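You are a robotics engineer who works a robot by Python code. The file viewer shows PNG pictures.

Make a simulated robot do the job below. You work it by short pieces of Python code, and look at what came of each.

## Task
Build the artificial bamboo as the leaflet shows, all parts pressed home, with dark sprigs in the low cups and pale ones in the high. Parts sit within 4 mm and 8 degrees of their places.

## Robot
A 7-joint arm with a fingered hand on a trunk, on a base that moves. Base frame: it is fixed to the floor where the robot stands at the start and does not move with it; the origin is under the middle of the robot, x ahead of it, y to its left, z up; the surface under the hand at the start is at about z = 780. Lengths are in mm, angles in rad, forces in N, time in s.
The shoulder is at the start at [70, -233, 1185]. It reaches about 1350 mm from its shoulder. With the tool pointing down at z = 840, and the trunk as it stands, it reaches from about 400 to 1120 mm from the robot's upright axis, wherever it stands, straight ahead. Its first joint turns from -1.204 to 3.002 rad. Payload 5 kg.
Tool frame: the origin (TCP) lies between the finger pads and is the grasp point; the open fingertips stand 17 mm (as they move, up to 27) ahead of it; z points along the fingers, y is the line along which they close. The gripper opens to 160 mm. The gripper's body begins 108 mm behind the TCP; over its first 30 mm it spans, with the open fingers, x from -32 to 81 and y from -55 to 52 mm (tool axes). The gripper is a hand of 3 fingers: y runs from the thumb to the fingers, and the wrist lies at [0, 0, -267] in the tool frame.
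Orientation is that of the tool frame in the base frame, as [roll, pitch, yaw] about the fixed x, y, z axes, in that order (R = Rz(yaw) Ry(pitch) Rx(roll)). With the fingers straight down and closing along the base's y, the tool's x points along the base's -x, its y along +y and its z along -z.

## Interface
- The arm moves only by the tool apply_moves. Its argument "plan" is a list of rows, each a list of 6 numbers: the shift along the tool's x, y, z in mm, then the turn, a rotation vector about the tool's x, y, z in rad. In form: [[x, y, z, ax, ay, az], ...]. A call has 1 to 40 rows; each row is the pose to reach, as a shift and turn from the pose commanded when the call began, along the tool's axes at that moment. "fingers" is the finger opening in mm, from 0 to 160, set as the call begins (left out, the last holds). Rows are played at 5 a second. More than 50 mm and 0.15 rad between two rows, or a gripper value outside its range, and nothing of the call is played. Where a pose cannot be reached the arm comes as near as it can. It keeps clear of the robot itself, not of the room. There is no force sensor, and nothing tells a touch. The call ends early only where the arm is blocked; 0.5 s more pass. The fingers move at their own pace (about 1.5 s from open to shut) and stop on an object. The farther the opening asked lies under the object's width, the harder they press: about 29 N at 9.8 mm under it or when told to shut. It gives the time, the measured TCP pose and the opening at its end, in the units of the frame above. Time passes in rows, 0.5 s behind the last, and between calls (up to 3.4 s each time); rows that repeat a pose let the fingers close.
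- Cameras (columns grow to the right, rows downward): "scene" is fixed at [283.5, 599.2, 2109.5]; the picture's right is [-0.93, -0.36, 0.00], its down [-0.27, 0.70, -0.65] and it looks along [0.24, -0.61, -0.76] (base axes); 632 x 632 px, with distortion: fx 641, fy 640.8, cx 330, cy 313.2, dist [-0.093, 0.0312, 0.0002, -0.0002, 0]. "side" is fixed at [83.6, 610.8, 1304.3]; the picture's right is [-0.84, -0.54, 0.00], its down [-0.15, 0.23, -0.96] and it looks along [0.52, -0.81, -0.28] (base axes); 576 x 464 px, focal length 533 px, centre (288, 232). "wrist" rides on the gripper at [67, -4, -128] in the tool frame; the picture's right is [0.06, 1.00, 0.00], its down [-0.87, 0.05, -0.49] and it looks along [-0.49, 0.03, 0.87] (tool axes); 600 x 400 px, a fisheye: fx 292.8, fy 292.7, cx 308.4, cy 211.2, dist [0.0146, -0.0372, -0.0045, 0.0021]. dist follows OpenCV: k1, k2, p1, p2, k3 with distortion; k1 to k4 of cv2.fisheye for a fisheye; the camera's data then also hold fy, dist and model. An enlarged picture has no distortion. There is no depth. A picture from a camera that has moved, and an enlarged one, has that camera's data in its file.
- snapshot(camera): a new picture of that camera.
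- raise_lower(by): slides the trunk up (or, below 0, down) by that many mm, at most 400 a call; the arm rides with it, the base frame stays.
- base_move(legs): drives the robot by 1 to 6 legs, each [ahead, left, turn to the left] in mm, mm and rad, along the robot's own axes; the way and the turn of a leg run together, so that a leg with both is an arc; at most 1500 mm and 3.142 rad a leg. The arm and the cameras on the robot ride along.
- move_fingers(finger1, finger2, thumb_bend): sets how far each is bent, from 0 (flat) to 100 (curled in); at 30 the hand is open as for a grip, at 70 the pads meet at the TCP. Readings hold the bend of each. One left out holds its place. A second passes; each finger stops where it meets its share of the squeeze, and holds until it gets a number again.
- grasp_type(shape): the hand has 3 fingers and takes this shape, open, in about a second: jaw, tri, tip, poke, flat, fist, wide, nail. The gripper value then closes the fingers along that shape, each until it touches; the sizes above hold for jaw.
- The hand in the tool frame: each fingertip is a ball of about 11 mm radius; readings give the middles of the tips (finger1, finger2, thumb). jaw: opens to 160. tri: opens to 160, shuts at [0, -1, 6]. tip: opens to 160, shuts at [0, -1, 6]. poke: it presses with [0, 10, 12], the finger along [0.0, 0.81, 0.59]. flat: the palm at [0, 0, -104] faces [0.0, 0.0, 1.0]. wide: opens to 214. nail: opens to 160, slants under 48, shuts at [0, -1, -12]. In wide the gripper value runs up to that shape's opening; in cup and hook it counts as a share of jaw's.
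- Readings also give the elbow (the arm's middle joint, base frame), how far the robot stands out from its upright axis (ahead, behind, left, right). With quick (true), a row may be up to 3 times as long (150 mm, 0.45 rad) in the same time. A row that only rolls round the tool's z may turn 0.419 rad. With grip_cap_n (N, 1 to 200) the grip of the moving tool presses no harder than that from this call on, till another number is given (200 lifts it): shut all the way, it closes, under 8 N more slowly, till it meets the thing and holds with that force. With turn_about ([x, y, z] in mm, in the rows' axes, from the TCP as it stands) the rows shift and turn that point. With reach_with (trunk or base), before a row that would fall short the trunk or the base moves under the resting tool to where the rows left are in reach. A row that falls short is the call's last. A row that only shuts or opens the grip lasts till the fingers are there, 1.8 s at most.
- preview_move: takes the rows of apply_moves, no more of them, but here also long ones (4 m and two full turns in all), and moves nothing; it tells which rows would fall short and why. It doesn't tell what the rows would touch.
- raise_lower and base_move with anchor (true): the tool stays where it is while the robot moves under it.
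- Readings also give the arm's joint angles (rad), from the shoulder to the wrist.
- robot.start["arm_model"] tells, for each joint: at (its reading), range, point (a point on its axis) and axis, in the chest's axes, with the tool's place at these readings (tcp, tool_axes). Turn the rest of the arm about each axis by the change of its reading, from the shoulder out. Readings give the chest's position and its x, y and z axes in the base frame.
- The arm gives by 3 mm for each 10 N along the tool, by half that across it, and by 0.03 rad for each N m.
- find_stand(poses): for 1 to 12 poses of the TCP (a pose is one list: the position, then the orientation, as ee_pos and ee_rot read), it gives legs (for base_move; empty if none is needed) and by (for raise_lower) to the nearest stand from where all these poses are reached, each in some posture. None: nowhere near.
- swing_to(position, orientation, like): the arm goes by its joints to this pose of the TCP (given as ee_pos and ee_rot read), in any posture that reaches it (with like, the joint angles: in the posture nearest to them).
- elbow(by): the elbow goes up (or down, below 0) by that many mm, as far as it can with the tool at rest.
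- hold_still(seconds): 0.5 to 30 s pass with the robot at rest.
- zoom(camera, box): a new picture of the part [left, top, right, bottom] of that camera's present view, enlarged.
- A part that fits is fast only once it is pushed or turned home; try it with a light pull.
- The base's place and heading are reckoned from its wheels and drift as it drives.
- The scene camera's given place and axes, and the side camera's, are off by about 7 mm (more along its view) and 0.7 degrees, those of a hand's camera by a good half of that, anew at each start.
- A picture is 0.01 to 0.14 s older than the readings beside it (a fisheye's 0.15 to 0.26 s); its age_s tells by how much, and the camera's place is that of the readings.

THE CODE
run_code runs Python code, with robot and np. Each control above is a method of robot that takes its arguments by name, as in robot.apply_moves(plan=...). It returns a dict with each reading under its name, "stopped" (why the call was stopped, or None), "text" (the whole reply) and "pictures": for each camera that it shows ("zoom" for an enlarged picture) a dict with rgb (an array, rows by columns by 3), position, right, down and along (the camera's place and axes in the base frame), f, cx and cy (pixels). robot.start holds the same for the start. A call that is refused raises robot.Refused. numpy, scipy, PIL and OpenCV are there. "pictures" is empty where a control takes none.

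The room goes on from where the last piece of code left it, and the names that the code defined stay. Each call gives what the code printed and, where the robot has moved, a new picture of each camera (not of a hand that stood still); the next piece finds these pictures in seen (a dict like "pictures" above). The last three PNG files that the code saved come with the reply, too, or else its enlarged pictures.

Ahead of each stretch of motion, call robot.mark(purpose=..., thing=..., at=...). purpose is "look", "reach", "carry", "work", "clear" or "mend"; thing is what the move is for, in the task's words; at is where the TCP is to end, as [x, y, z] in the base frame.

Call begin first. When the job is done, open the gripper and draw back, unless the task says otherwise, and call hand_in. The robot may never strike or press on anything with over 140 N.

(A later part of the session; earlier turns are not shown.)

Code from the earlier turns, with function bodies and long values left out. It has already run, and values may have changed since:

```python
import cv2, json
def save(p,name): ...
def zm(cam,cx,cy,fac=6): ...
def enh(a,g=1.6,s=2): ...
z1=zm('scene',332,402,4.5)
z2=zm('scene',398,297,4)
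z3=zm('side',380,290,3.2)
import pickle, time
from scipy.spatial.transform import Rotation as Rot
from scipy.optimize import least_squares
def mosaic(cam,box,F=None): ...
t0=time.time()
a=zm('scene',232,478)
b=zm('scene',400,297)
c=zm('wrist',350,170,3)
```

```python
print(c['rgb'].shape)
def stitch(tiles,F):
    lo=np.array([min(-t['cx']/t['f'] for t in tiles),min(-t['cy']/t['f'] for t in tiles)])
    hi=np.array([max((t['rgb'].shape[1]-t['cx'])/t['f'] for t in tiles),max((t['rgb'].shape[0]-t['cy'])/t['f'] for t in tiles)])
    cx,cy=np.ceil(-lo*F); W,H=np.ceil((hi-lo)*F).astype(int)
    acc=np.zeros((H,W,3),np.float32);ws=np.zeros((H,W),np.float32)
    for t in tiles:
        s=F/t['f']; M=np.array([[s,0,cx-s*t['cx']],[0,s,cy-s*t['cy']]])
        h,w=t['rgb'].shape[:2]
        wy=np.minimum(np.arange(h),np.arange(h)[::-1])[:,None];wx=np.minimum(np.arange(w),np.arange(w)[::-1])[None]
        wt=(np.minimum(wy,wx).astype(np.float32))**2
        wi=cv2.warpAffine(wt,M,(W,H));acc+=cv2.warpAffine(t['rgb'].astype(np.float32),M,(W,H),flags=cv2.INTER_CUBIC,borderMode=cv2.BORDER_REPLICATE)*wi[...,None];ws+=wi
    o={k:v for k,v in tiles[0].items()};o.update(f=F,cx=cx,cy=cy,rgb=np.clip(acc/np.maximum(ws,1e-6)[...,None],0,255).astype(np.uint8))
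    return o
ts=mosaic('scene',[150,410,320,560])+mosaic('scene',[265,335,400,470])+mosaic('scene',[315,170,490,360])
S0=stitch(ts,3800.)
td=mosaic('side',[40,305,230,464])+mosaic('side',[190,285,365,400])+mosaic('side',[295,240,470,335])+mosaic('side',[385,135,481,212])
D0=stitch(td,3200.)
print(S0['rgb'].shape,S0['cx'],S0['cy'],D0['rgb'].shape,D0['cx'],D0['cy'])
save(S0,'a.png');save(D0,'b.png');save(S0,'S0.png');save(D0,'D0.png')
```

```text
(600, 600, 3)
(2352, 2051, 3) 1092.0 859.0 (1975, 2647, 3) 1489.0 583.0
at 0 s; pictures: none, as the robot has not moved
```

View /workdir/runs/start0/S0.png

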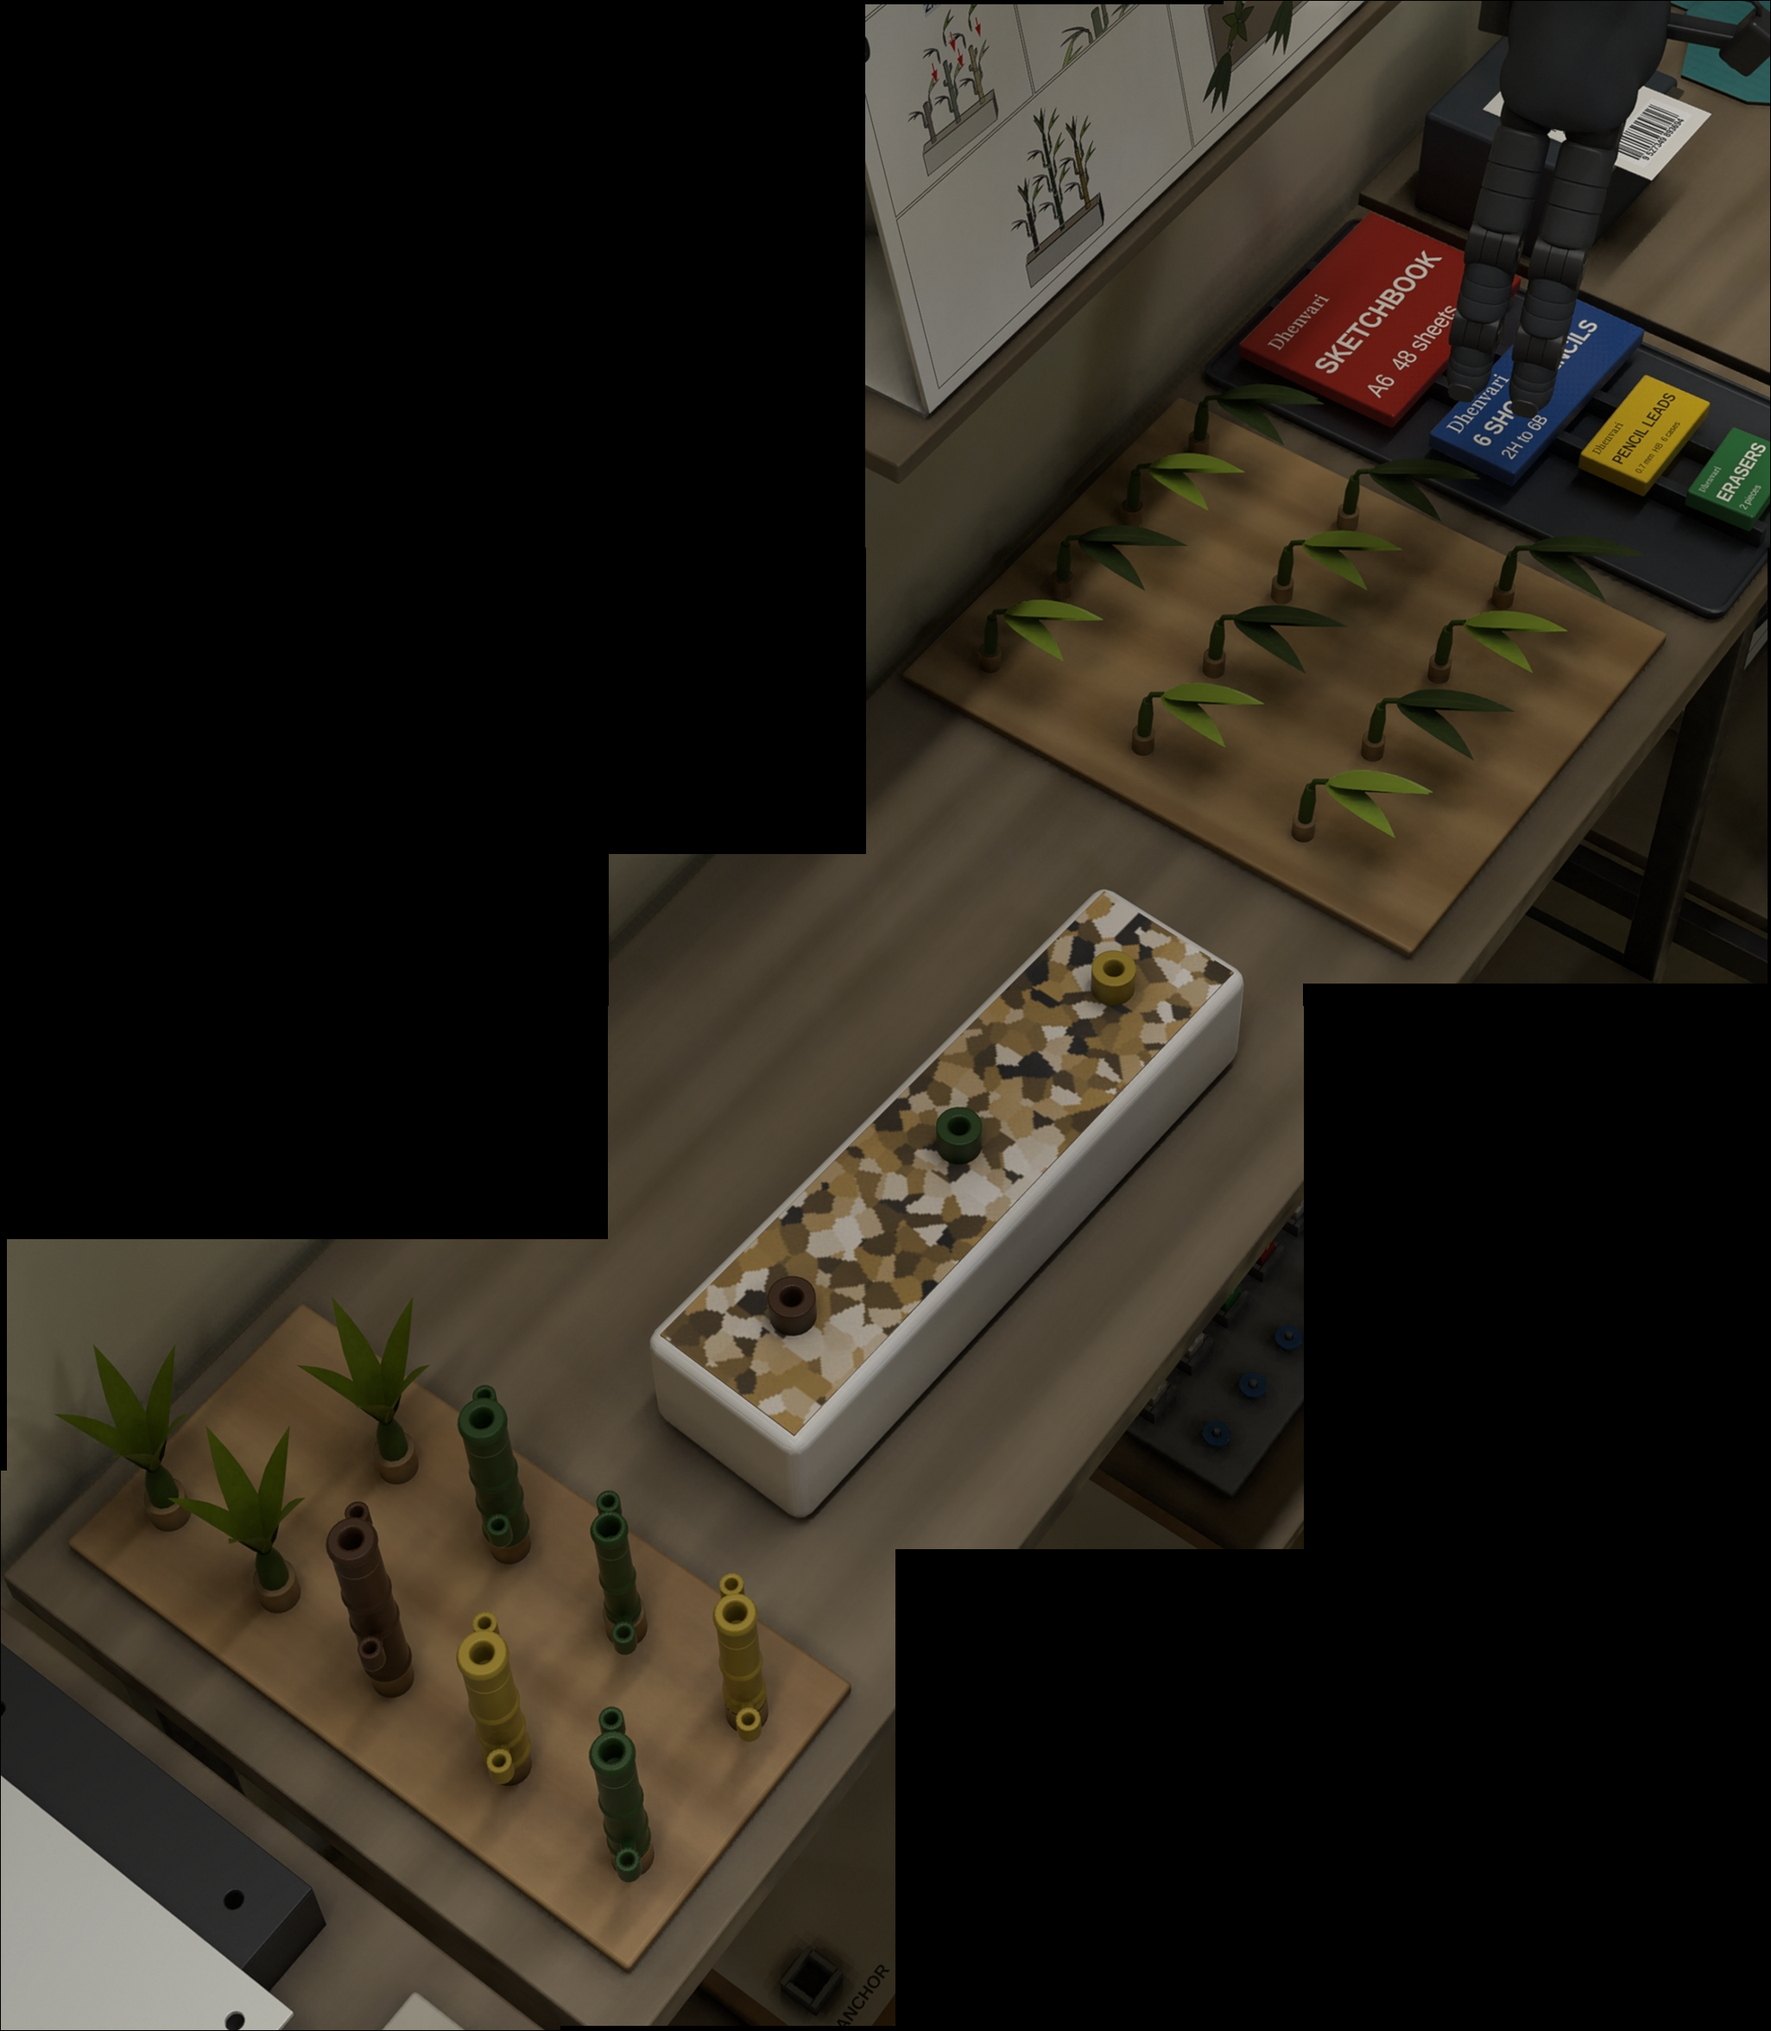

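View /workdir/runs/start0/D0.png

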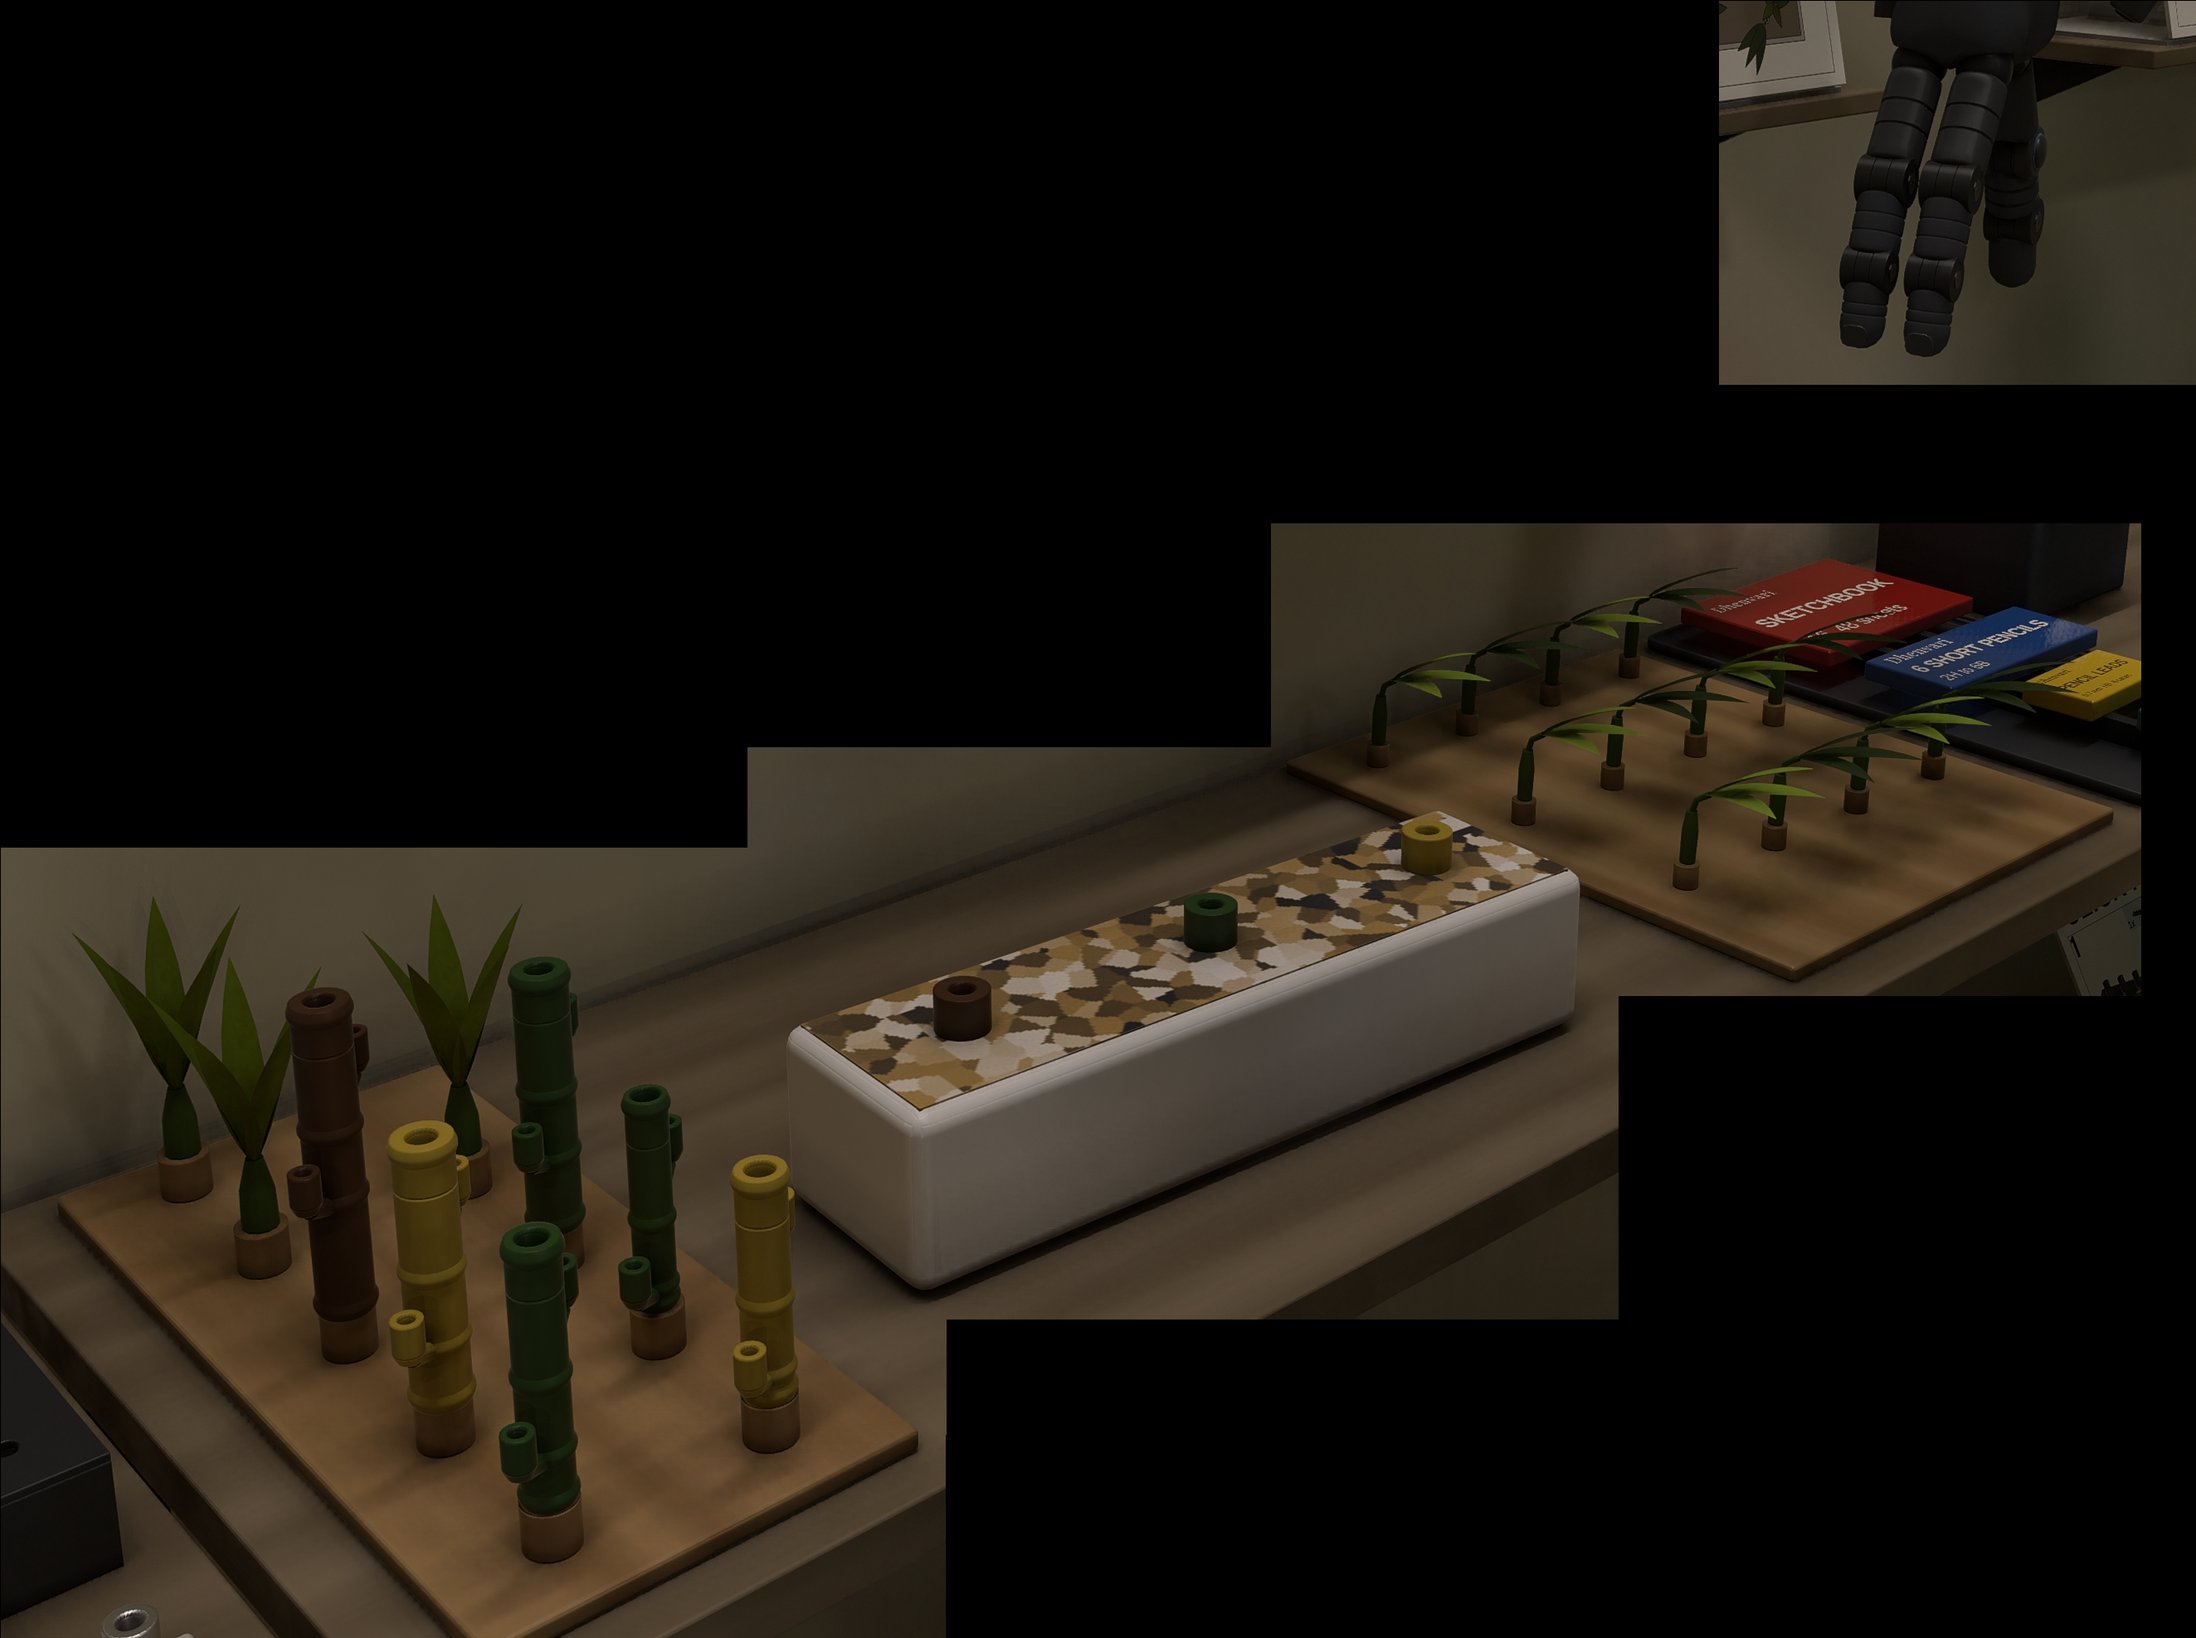

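```python
ks,kd=2051/1792,2647/2214
raw={
'sockB':((801,1312),(969,996)),'sockG':((970,1139),(1220,911)),'sockY':((1127,980),(1439,837)),
'B1':((355,1557),(322,1008)),'Y1':((488,1672),(426,1145)),'G1':((487,1435),(543,976)),
'G2':((619,1771),(536,1247)),'G3':((616,1543),(650,1104)),'Y2':((743,1631),(766,1178)),
'B1l':((374,1667),(306,1183)),'Y1l':((505,1781),(409,1331)),'G1l':((504,1542),(531,1140)),
'G2l':((635,1882),(521,1444)),'G3l':((631,1652),(639,1276)),'Y2l':((757,1739),(756,1362)),
'p1':((668,1351),(808,1035)),'p2':((804,1452),(927,1119)),'p3':((1248,985),(1581,877)),'p4':((1118,902),(1451,818)),
'sb1':((915,681),(1298,771)),'sb2':((1426,961),(1808,979)),'sb3':((1685,643),(2130,818)),
'tb1':((70,1558),(60,1211)),'tb2':((860,1706),(925,1445)),
'c1a':((56,1431),(72,940)),'c1b':((95,1361),(154,904)),'c1c':((177,1361),(242,912)),
'c3a':((301,1382),(364,939)),'c3b':((336,1314),(437,902)),'c3c':((417,1313),(527,911)),
'book1':((1255,348),(1696,614)),'book2':((1389,216),(1843,563)),'blue2':((1662,332),(2114,637)),
'f1':((1487,382),(1879,327)),'f2':((1548,397),(1943,336)),
}
def camR(p):
    R=np.array([p['right'],p['down'],p['along']],float).T
    u,s,vt=np.linalg.svd(R);return u@vt
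NOM={k:(robot.start['pictures'][k]['position'].copy(),camR(robot.start['pictures'][k])) for k in ('scene','side')}
CAM={k:(v[0].copy(),v[1].copy()) for k,v in NOM.items()}
def nrm(p,uv): return np.array([(uv[0]-p['cx'])/p['f'],(uv[1]-p['cy'])/p['f']])
def pn(C,X):
    q=(np.asarray(X,float)-C[0])@C[1];return q[...,:2]/q[...,2:3]
def tri(obs):
    A=np.zeros((3,3));b=np.zeros(3)
    for C,n in obs:
        d=C[1]@np.array([n[0],n[1],1.]);d/=np.linalg.norm(d);P=np.eye(3)-np.outer(d,d);A+=P;b+=P@C[0]
    return np.linalg.solve(A,b)
OB={k:(nrm(S0,(np.array(a)+.5)*ks-.5),nrm(D0,(np.array(b)+.5)*kd-.5)) for k,(a,b) in raw.items()}
def mk(x,k): return (NOM[k][0]+x[:3],Rot.from_rotvec(x[3:6]).as_matrix()@NOM[k][1])
def eeR(r): return Rot.from_euler('xyz',r['ee_rot']).as_matrix()
st=robot.start
tips=np.array(st['ee_pos'])+np.array(st['fingertips'])@eeR(st).T
print(tips)
def res(x,show=False):
    Cs,Cd=mk(x[:6],'scene'),mk(x[6:],'side');r=[]
    P={}
    for k,(a,b) in OB.items():
        X=tri([(Cs,a),(Cd,b)]);P[k]=X
        e=np.r_[(pn(Cs,X)-a)*3800,(pn(Cd,X)-b)*3200];r+=list(e/1.5)
        if show: print(k,X,e)
    for g in (['sockB','sockG','sockY'],['p1','p2','p3','p4'],['sb1','sb2','sb3','tb1','tb2']):
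        z=np.array([P[k][2] for k in g]);r+=list((z-z.mean())/0.7)
    r+=list((P['f1']-tips[1])/2)+list((P['f2']-tips[0])/2)
    r+=list(x[0:3]/5)+list(x[3:6]/0.008)+list(x[6:9]/5)+list(x[9:12]/0.008)
    return P if show else np.array(r)
s=least_squares(res,np.zeros(12),x_scale=[1]*3+[.001]*3+[1]*3+[.001]*3,loss='soft_l1')
print(s.x[:3],s.x[3:6]*57.3,s.x[6:9],s.x[9:]*57.3)
P=res(s.x,True)
CAM={'scene':mk(s.x[:6],'scene'),'side':mk(s.x[6:],'side')}
```

```text
[[ 450.63 -561.69 1042.38]
 [ 479.93 -561.48 1042.69]
 [ 465.54 -743.39 1043.66]]
[-1.85 -0.21  2.29] [ 0.21 -0.51  0.24] [ 1.41 -1.29 -1.62] [-0.52  0.25 -0.59]
sockB [631.61 -76.11 866.98] [-0.34  0.15  0.46 -0.11]
sockG [ 596.14 -186.52  866.52] [-0.25  0.09  0.32 -0.06]
sockY [ 560.02 -296.25  866.5 ] [-0.03  0.01  0.04 -0.01]
B1 [738.98 115.06 913.04] [ 0.29 -0.2  -0.46  0.13]
Y1 [674.52 131.7  892.73] [ 0.3  -0.2  -0.49  0.14]
G1 [719.8   41.25 899.07] [ 0.12 -0.07 -0.18  0.05]
G2 [610.51 148.35 888.33] [-0.1   0.06  0.16 -0.05]
G3 [656.19  57.08 877.82] [-0.74  0.42  1.11 -0.3 ]
Y2 [591.43  74.41 880.22] [ 0.1  -0.05 -0.15  0.04]
B1l [727.14 135.82 865.13] [ 0.22 -0.16 -0.36  0.11]
Y1l [662.82 152.65 844.88] [-0.26  0.18  0.44 -0.14]
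G1l [707.98  61.62 850.99] [-0.22  0.14  0.33 -0.1 ]
G2l [597.78 169.96 841.7 ] [ 0.04 -0.03 -0.08  0.03]
G3l [643.23  78.91 831.19] [-0.09  0.05  0.14 -0.04]
Y2l [579.03  95.27 832.74] [ 0.01 -0.01 -0.01  0.  ]
p1 [682.57 -46.72 849.78] [ 0.21 -0.11 -0.29  0.07]
p2 [608.12 -22.61 850.03] [-0.41  0.19  0.58 -0.14]
p3 [ 509.24 -325.83  850.15] [ 0.13 -0.03 -0.16  0.03]
p4 [ 583.25 -350.74  850.38] [ 0.43 -0.12 -0.51  0.09]
sb1 [ 752.44 -504.14  783.69] [-0.39  0.13  0.44 -0.08]
sb2 [ 442.98 -421.5   782.74] [ 0.05 -0.01 -0.06  0.01]
sb3 [ 372.46 -679.22  784.18] [-0.16  0.02  0.19 -0.02]
tb1 [904.9  108.73 783.66] [-0.27  0.2   0.42 -0.14]
tb2 [555.44  46.75 784.22] [ 0.42 -0.21 -0.64  0.18]
c1a [890.15 100.78 891.44] [-0.24  0.17  0.37 -0.1 ]
c1b [892.43  66.05 891.28] [-0.05  0.03  0.07 -0.02]
c1c [860.01  53.51 891.49] [ 0.34 -0.22 -0.5   0.13]
c3a [806.8   43.44 890.86] [-0.25  0.16  0.36 -0.1 ]
c3b [808.5    9.19 891.47] [ 0.2  -0.12 -0.28  0.07]
c3c [776.77  -4.14 890.8 ] [ 0.55 -0.32 -0.78  0.2 ]
book1 [ 657.53 -798.35  805.52] [-0.18  0.04  0.19 -0.03]
book2 [ 618.09 -935.99  808.09] [-0.39  0.07  0.4  -0.06]
blue2 [ 440.71 -897.13  804.39] [ 0.01 -0.   -0.01  0.  ]
f1 [ 480.02 -560.88 1042.87] [ 0.17 -0.03 -0.19  0.03]
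f2 [ 450.6  -562.03 1042.11] [ 0.69 -0.1  -0.76  0.12]
at 0 s; pictures: none, as the robot has not moved
```

```python
tl=mosaic('side',[245,15,420,190]);DL=stitch(tl,3200.)
tl=mosaic('scene',[272,45,435,265]);SL=stitch(tl,3800.)
print(DL['rgb'].shape,SL['rgb'].shape)
save(enh(DL['rgb'],1.5,1),'a.png');save(enh(SL['rgb'],1.5,1),'b.png')
```

```text
(1051, 1051, 3) (1335, 996, 3)
at 0 s; pictures: a.png, b.png
```

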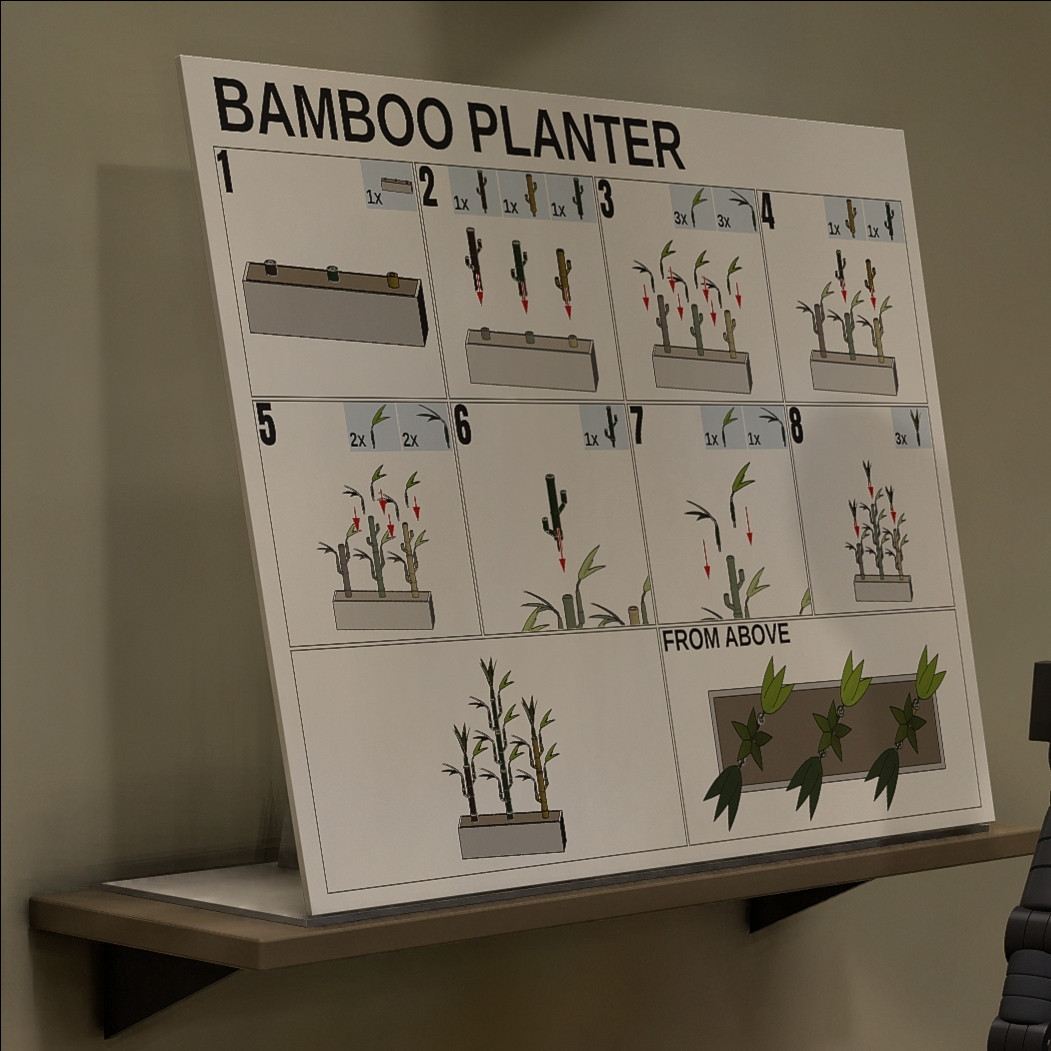

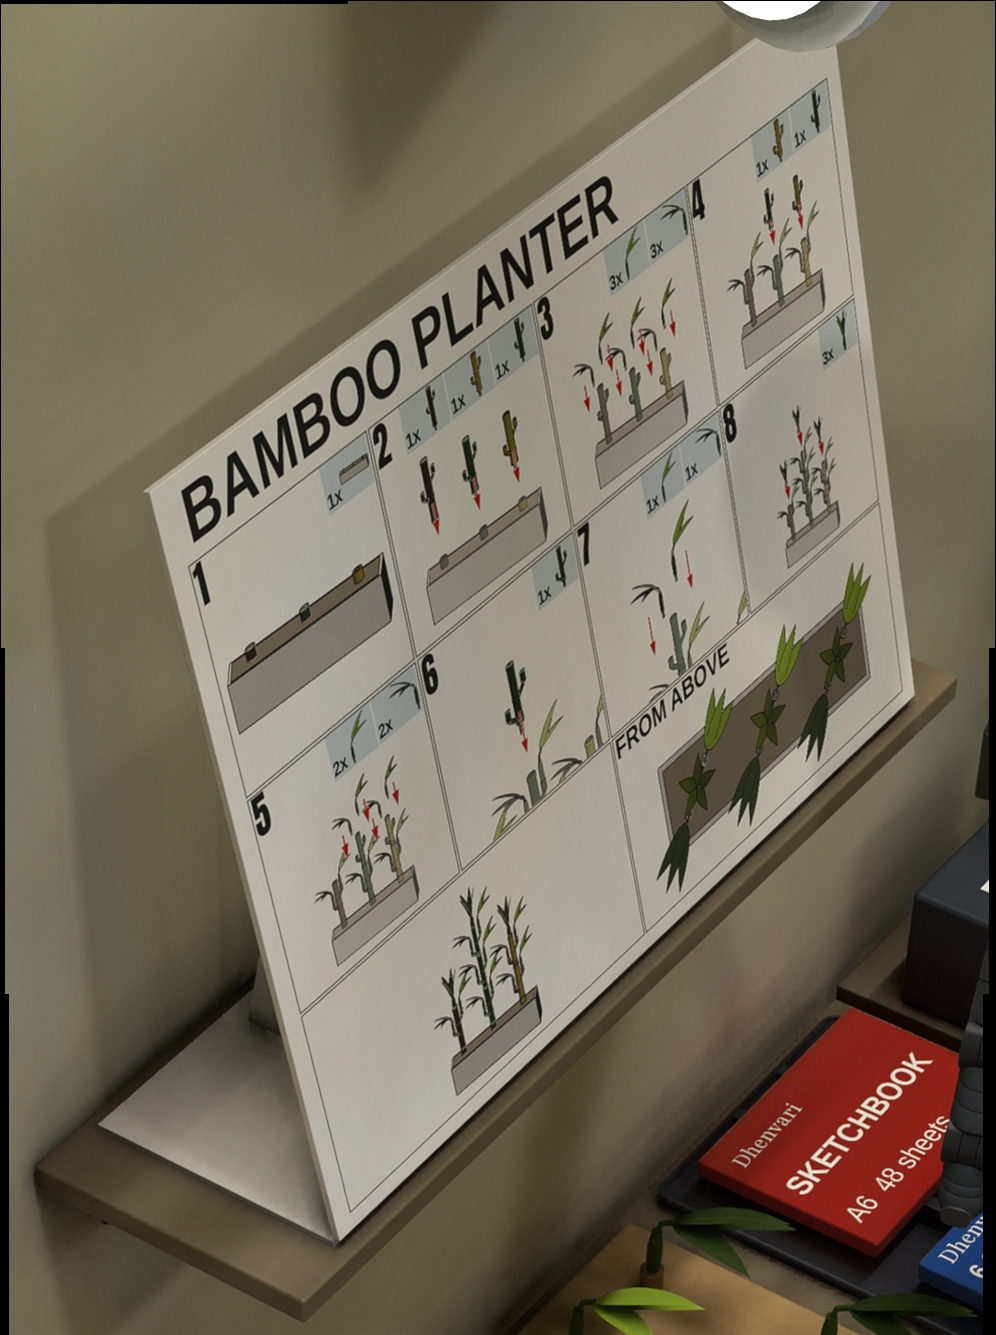

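```python
rawL={'L1':((189,565),(213,146)),'L2':((827,78),(901,200)),'L3':((903,692),(981,807)),'L4':((352,1211),(328,892)),
'shelf_fl':((303,1304),(262,940)),'shelf_bl':((35,1166),(29,898)),'top_l':((148,491),(180,56))}
for k,(a,b) in rawL.items():
    OB[k]=(nrm(SL,a),nrm(DL,b))
    P[k]=tri([(CAM['scene'],OB[k][0]),(CAM['side'],OB[k][1])]);print(k,P[k],(pn(CAM['side'],P[k])-OB[k][1])*3200)
Wd=np.linalg.norm(P['L2']-P['L1']);Hd=np.linalg.norm(P['L4']-P['L1']);print(Wd,Hd,np.linalg.norm(P['L3']-P['L4']),np.linalg.norm(P['L3']-P['L2']))
sc=4.0
Hm=cv2.getPerspectiveTransform(np.float32([rawL[k][1] for k in ('L1','L2','L3','L4')]),np.float32([[0,0],[Wd*sc,0],[Wd*sc,Hd*sc],[0,Hd*sc]]))
rect=cv2.warpPerspective(DL['rgb'],Hm,(int(Wd*sc),int(Hd*sc)),flags=cv2.INTER_CUBIC)
save(enh(rect,1.7,1),'a.png')
h,w=rect.shape[:2]
save(enh(rect[int(h*.66):,w//2:],1.7,1.6),'b.png')
```

```text
L1 [ 738.58 -391.58 1388.68] [ 1.04 -0.21]
L2 [ 636.01 -781.06 1388.71] [-0.02  0.  ]
L3 [ 574.64 -764.22 1132.07] [ 0.74 -0.14]
L4 [ 676.85 -374.99 1132.56] [ 1.22 -0.23]
shelf_fl [ 679.87 -334.32 1120.19] [-0.59  0.11]
shelf_bl [ 805.16 -367.65 1120.  ] [ 0.39 -0.07]
top_l [ 748.7  -385.22 1418.2 ] [ 0.26 -0.05]
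402.7571667384031 263.97681718740427 402.4272974875705 264.4110131030164
at 0 s; pictures: a.png, b.png
```

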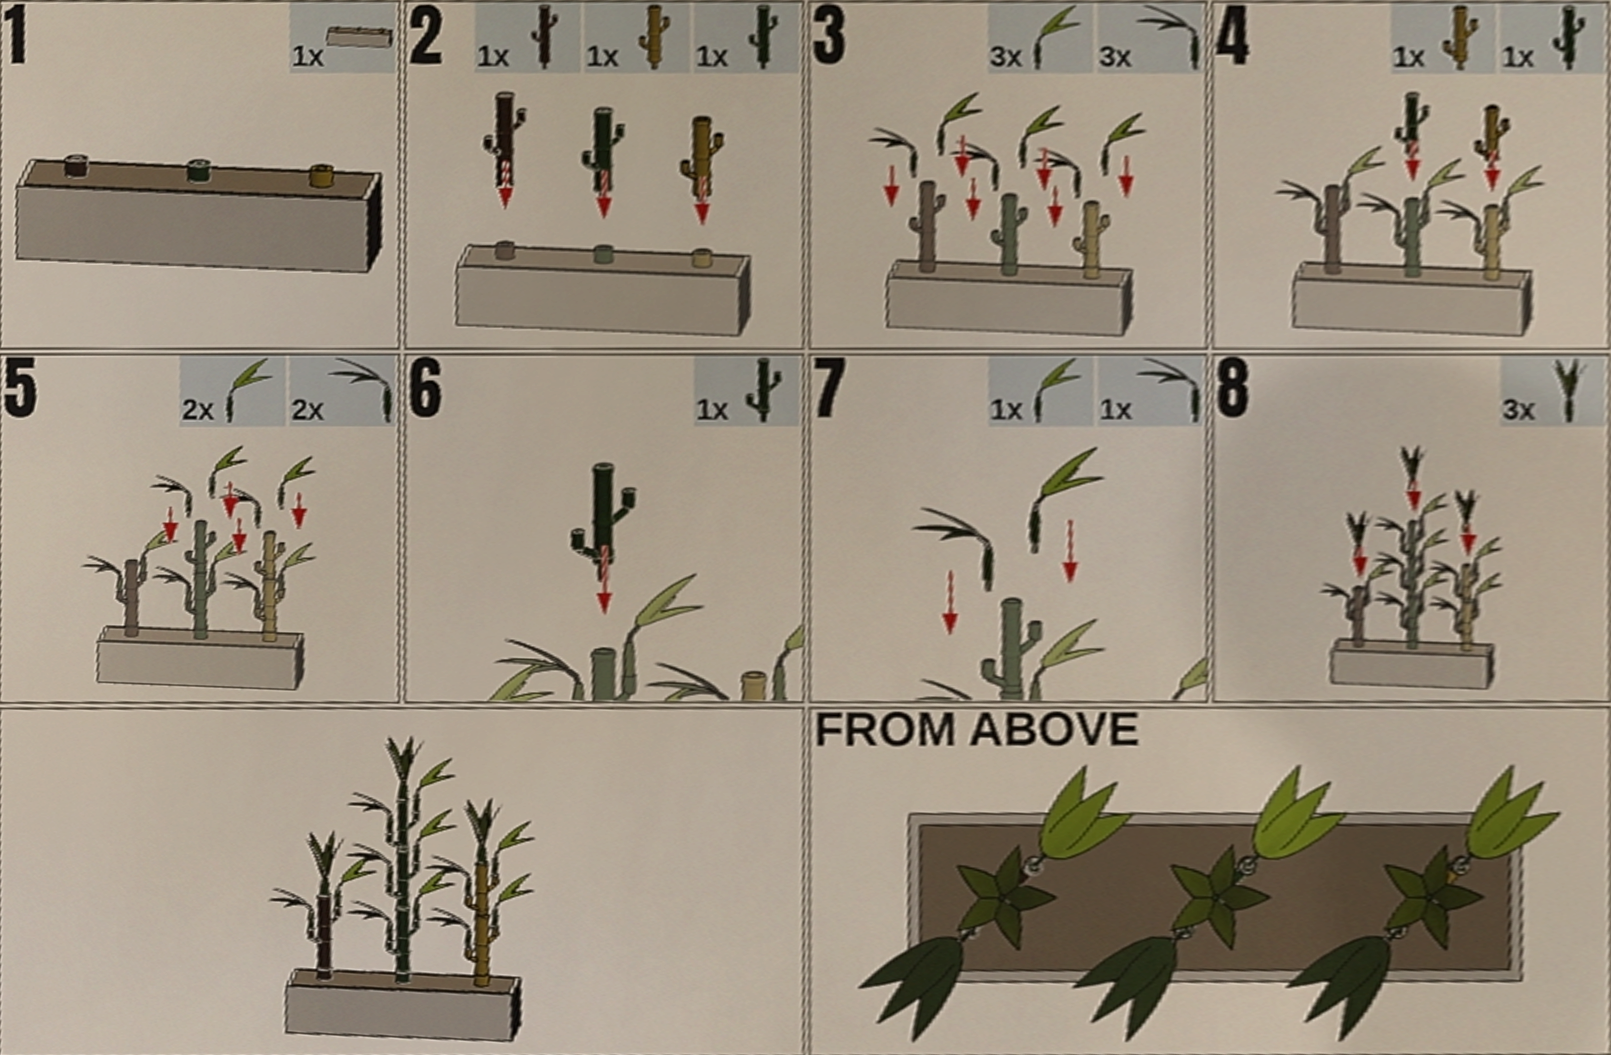

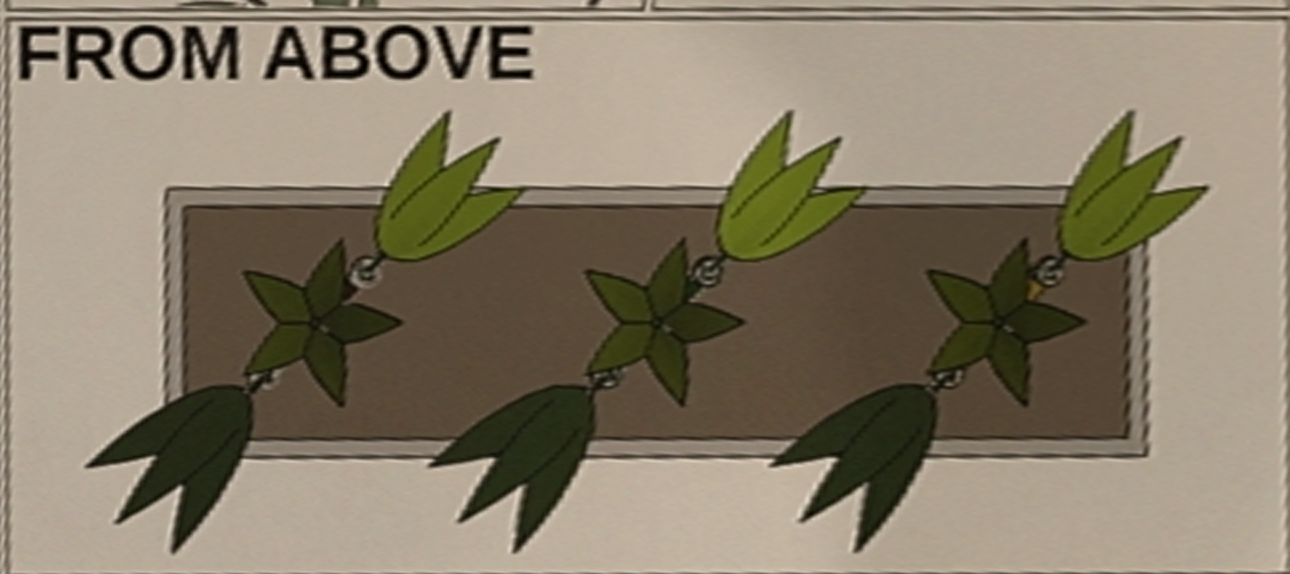

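```python
def unit(v): v=np.asarray(v,float);return v/np.linalg.norm(v)
class View:
    # virtual camera centred on X, upright, s px per mm
    def __init__(self,pic,C,X,w=40,h=40,s=8,gain=2.2,up=(0,0,1),gamma=0.8):
        X=np.asarray(X,float);self.C=C;d=X-C[0];D=np.linalg.norm(d);a=d/D
        r=unit(np.cross(a,up));dn=np.cross(a,r);self.R=np.array([r,dn,a]).T;self.f=D*s
        self.W,self.H=int(w*s),int(h*s);self.c=np.array([self.W/2,self.H/2]);self.s=s
        uu,vv=np.meshgrid(np.arange(self.W),np.arange(self.H))
        q=np.stack([(uu-self.c[0])/self.f,(vv-self.c[1])/self.f,np.ones_like(uu,float)],-1)@self.R.T@C[1]
        mx=(q[...,0]/q[...,2]*pic['f']+pic['cx']).astype(np.float32);my=(q[...,1]/q[...,2]*pic['f']+pic['cy']).astype(np.float32)
        self.raw=cv2.remap(pic['rgb'],mx,my,cv2.INTER_CUBIC)
        self.img=np.ascontiguousarray(np.clip((self.raw/255.*gain)**gamma*255,0,255).astype(np.uint8))
    def proj(self,X):
        q=(np.asarray(X,float)-self.C[0])@self.R;return q[...,:2]/q[...,2:3]*self.f+self.c
    def n(self,uv):
        q=np.array([(uv[0]-self.c[0])/self.f,(uv[1]-self.c[1])/self.f,1])@self.R.T@self.C[1];return q[:2]/q[2]
    def dots(self,X,col=(255,0,255),r=1):
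        for p in np.atleast_2d(self.proj(X)):
            if np.all(np.abs(p)<1e4): cv2.circle(self.img,(int(round(p[0]*16)),int(round(p[1]*16))),int(r*16),col,-1,cv2.LINE_AA,4)
        return self
    def circ(self,c,r,col=(255,0,255),ax=(0,0,1),n=24):
        return self.dots(circle(c,r,ax,n),col,0.8)
    def ticks(self,step=50):
        for x in range(0,self.W,step):
            cv2.line(self.img,(x,0),(x,6),(255,255,255));
            if x%(2*step)==0: cv2.putText(self.img,str(x),(x+2,16),0,0.35,(255,255,255))
        for y in range(0,self.H,step):
            cv2.line(self.img,(0,y),(6,y),(255,255,255))
            if y%(2*step)==0 and y: cv2.putText(self.img,str(y),(8,y+4),0,0.35,(255,255,255))
        return self
def circle(c,r,ax=(0,0,1),n=24):
    ax=unit(ax);a=unit(np.cross(ax,[1,0.01,0]));b=np.cross(ax,a);t=np.linspace(0,2*np.pi,n,endpoint=False)[:,None]
    return np.asarray(c,float)+r*(np.cos(t)*a+np.sin(t)*b)
def sheet(vs,ncol,name='a.png'):
    ims=[v.img if hasattr(v,'img') else v for v in vs];H=max(i.shape[0] for i in ims);W=max(i.shape[1] for i in ims)
    nr=-(-len(ims)//ncol);o=np.zeros((nr*H,ncol*W,3),np.uint8)
    for k,i in enumerate(ims): o[k//ncol*H:k//ncol*H+i.shape[0],k%ncol*W:k%ncol*W+i.shape[1]]=i
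    save(o,name)
def onz(C,n,z):
    d=C[1]@np.array([n[0],n[1],1.]);return C[0]+d*(z-C[0][2])/d[2]
# holder feet of the sprigs (centre of the base circle), rough
spr_raw={'00':((1319,843),(1699,892)),'01':((1389,760),(1788,852)),'02':((1456,682),(1871,815)),'03':((1520,607),(1948,781)),
'10':((1157,755),(1536,826)),'11':((1228,677),(1625,792)),'12':((1297,602),(1709,759)),'13':((1364,528),(1788,727)),
'20':((1001,671),(1389,769)),'21':((1074,594),(1478,737)),'22':((1144,521),(1563,708)),'23':((1212,451),(1642,680))}
SP={}
for k,(a,b) in spr_raw.items():
    SP[k]=tri([(CAM['scene'],nrm(S0,(np.array(a)+.5)*ks-.5)),(CAM['side'],nrm(D0,(np.array(b)+.5)*kd-.5))])
Vv=np.array([np.cos(np.radians(-14.8)),np.sin(np.radians(-14.8)),0]);Uv=np.array([Vv[1],-Vv[0],0])
for k,X in SP.items(): print(k,X,'u,v',round(X@Uv,1),round(X@Vv,1))
X=SP['00']+[-25,5,35]
sheet([View(S0,CAM['scene'],X,110,90,7).ticks(),View(D0,CAM['side'],X,110,90,7).ticks()],2)
```

```text
00 [ 515.29 -471.85  786.81] u,v 324.6 618.7
01 [ 497.91 -539.03  786.64] u,v 394.0 619.1
02 [ 480.11 -604.72  786.94] u,v 462.0 618.7
03 [ 462.66 -670.83  786.69] u,v 530.4 618.7
10 [ 612.3  -497.68  787.94] u,v 324.8 719.1
11 [ 595.21 -564.49  786.91] u,v 393.7 719.7
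12 [ 577.45 -630.65  786.93] u,v 462.2 719.4
13 [ 559.9  -698.07  787.13] u,v 531.9 719.6
20 [ 710.41 -524.87  787.11] u,v 326.0 820.9
21 [ 693.81 -592.95  786.51] u,v 396.0 822.3
22 [ 676.83 -661.33  785.24] u,v 466.5 823.3
23 [ 659.44 -728.59  784.95] u,v 536.0 823.7
at 0 s; pictures: a.png
```

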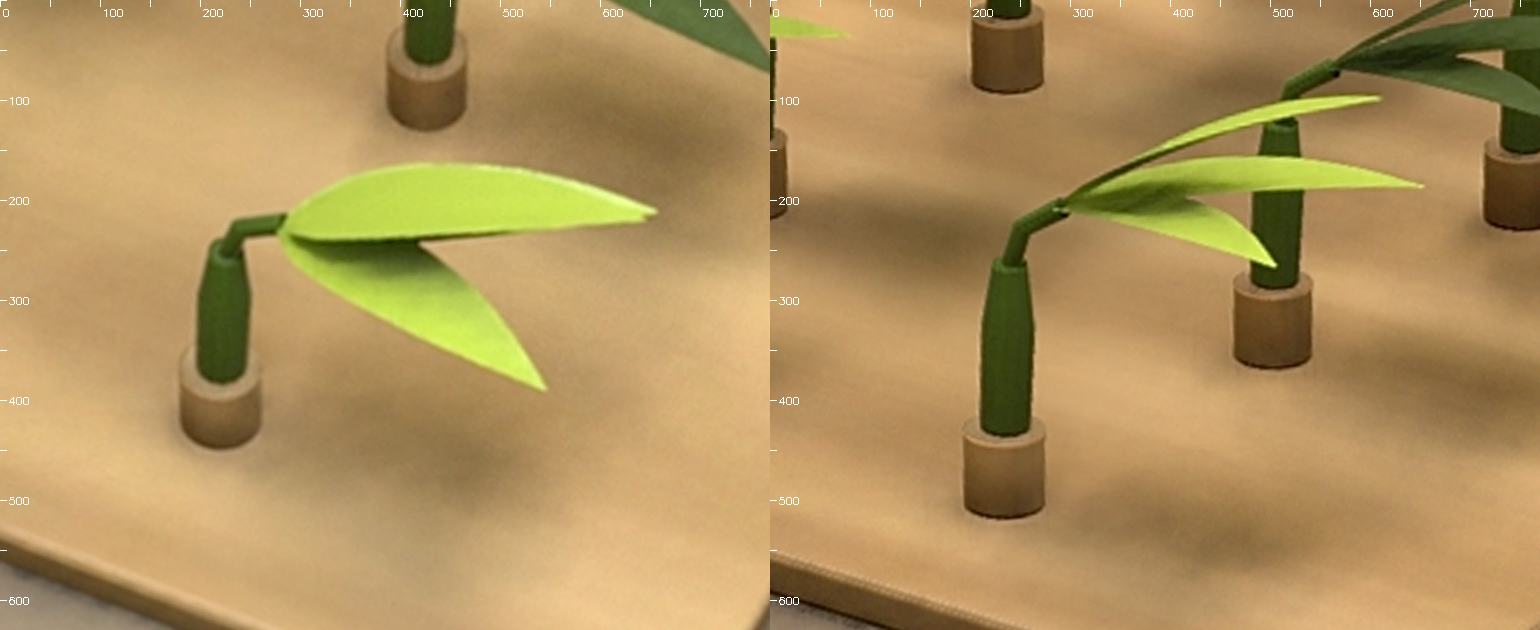

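```python
X=SP['00']+[-25,5,35]
va,vb=View(S0,CAM['scene'],X,110,90,7),View(D0,CAM['side'],X,110,90,7)
def tv(va,a,vb,b,pr=None):
    X=tri([(va.C,va.n(a)),(vb.C,vb.n(b))])
    if pr is not None: print(pr,X,'res px',va.proj(X)-a)
    return X
ht=tv(va,(221,367),vb,(1004-770,431),'holder top')
f={}
for nm,a,b in [('foot',(220,418),(1004-770,506)),('shank top',(226,250),(1009-770,262)),('knee',(238,227),(1020-770,229)),('leafbase',(283,223),(1064-770,206)),('tipL',(547,390),(1277-770,267)),('tipM',(659,212),(1426-770,186)),('tipR',(650,219),(1383-770,98))]:
    f[nm]=tv(va,a,vb,b,nm);d=f[nm]-ht;print('    ',d,np.hypot(d[0],d[1]),np.degrees(np.arctan2(d[1],d[0])))
X=P['Y2']+[0,0,-45];X2=np.array([783.9,25,835])
sheet([View(S0,CAM['scene'],X,60,120,7).ticks(),View(D0,CAM['side'],X,60,120,7).ticks(),View(S0,CAM['scene'],X2,60,120,7).ticks(),View(D0,CAM['side'],X2,60,120,7).ticks()],4)
```

```text
holder top [ 515.76 -472.55  797.57] res px [-0.87  0.31]
foot [ 516.08 -473.    785.39] res px [-0.51  0.19]
     [  0.32  -0.45 -12.18] 0.5541548126818973 -54.49740699881872
shank top [ 514.65 -472.16  824.46] res px [-0.81  0.29]
     [-1.11  0.4  26.89] 1.1828392092798632 160.35944309316218
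knee [ 512.89 -472.22  829.83] res px [-1.07  0.38]
     [-2.87  0.34 32.26] 2.88907190285124 173.32426466958265
leafbase [ 505.5  -469.84  835.27] res px [ 1.1  -0.38]
     [-10.26   2.71  37.7 ] 10.613461979021896 165.17915839352003
tipL [ 461.92 -439.48  843.9 ] res px [-0.35  0.11]
     [-53.84  33.07  46.32] 63.18572864526706 148.43800902637426
tipM [ 452.3  -474.53  844.14] res px [ 0.06 -0.02]
     [-63.47  -1.98  46.57] 63.49647029234241 -178.21296792353715
tipR [ 451.22 -454.91  864.97] res px [-5.73  1.83]
     [-64.54  17.64  67.4 ] 66.90764395818307 164.7098629357453
at 0 s; pictures: a.png
```

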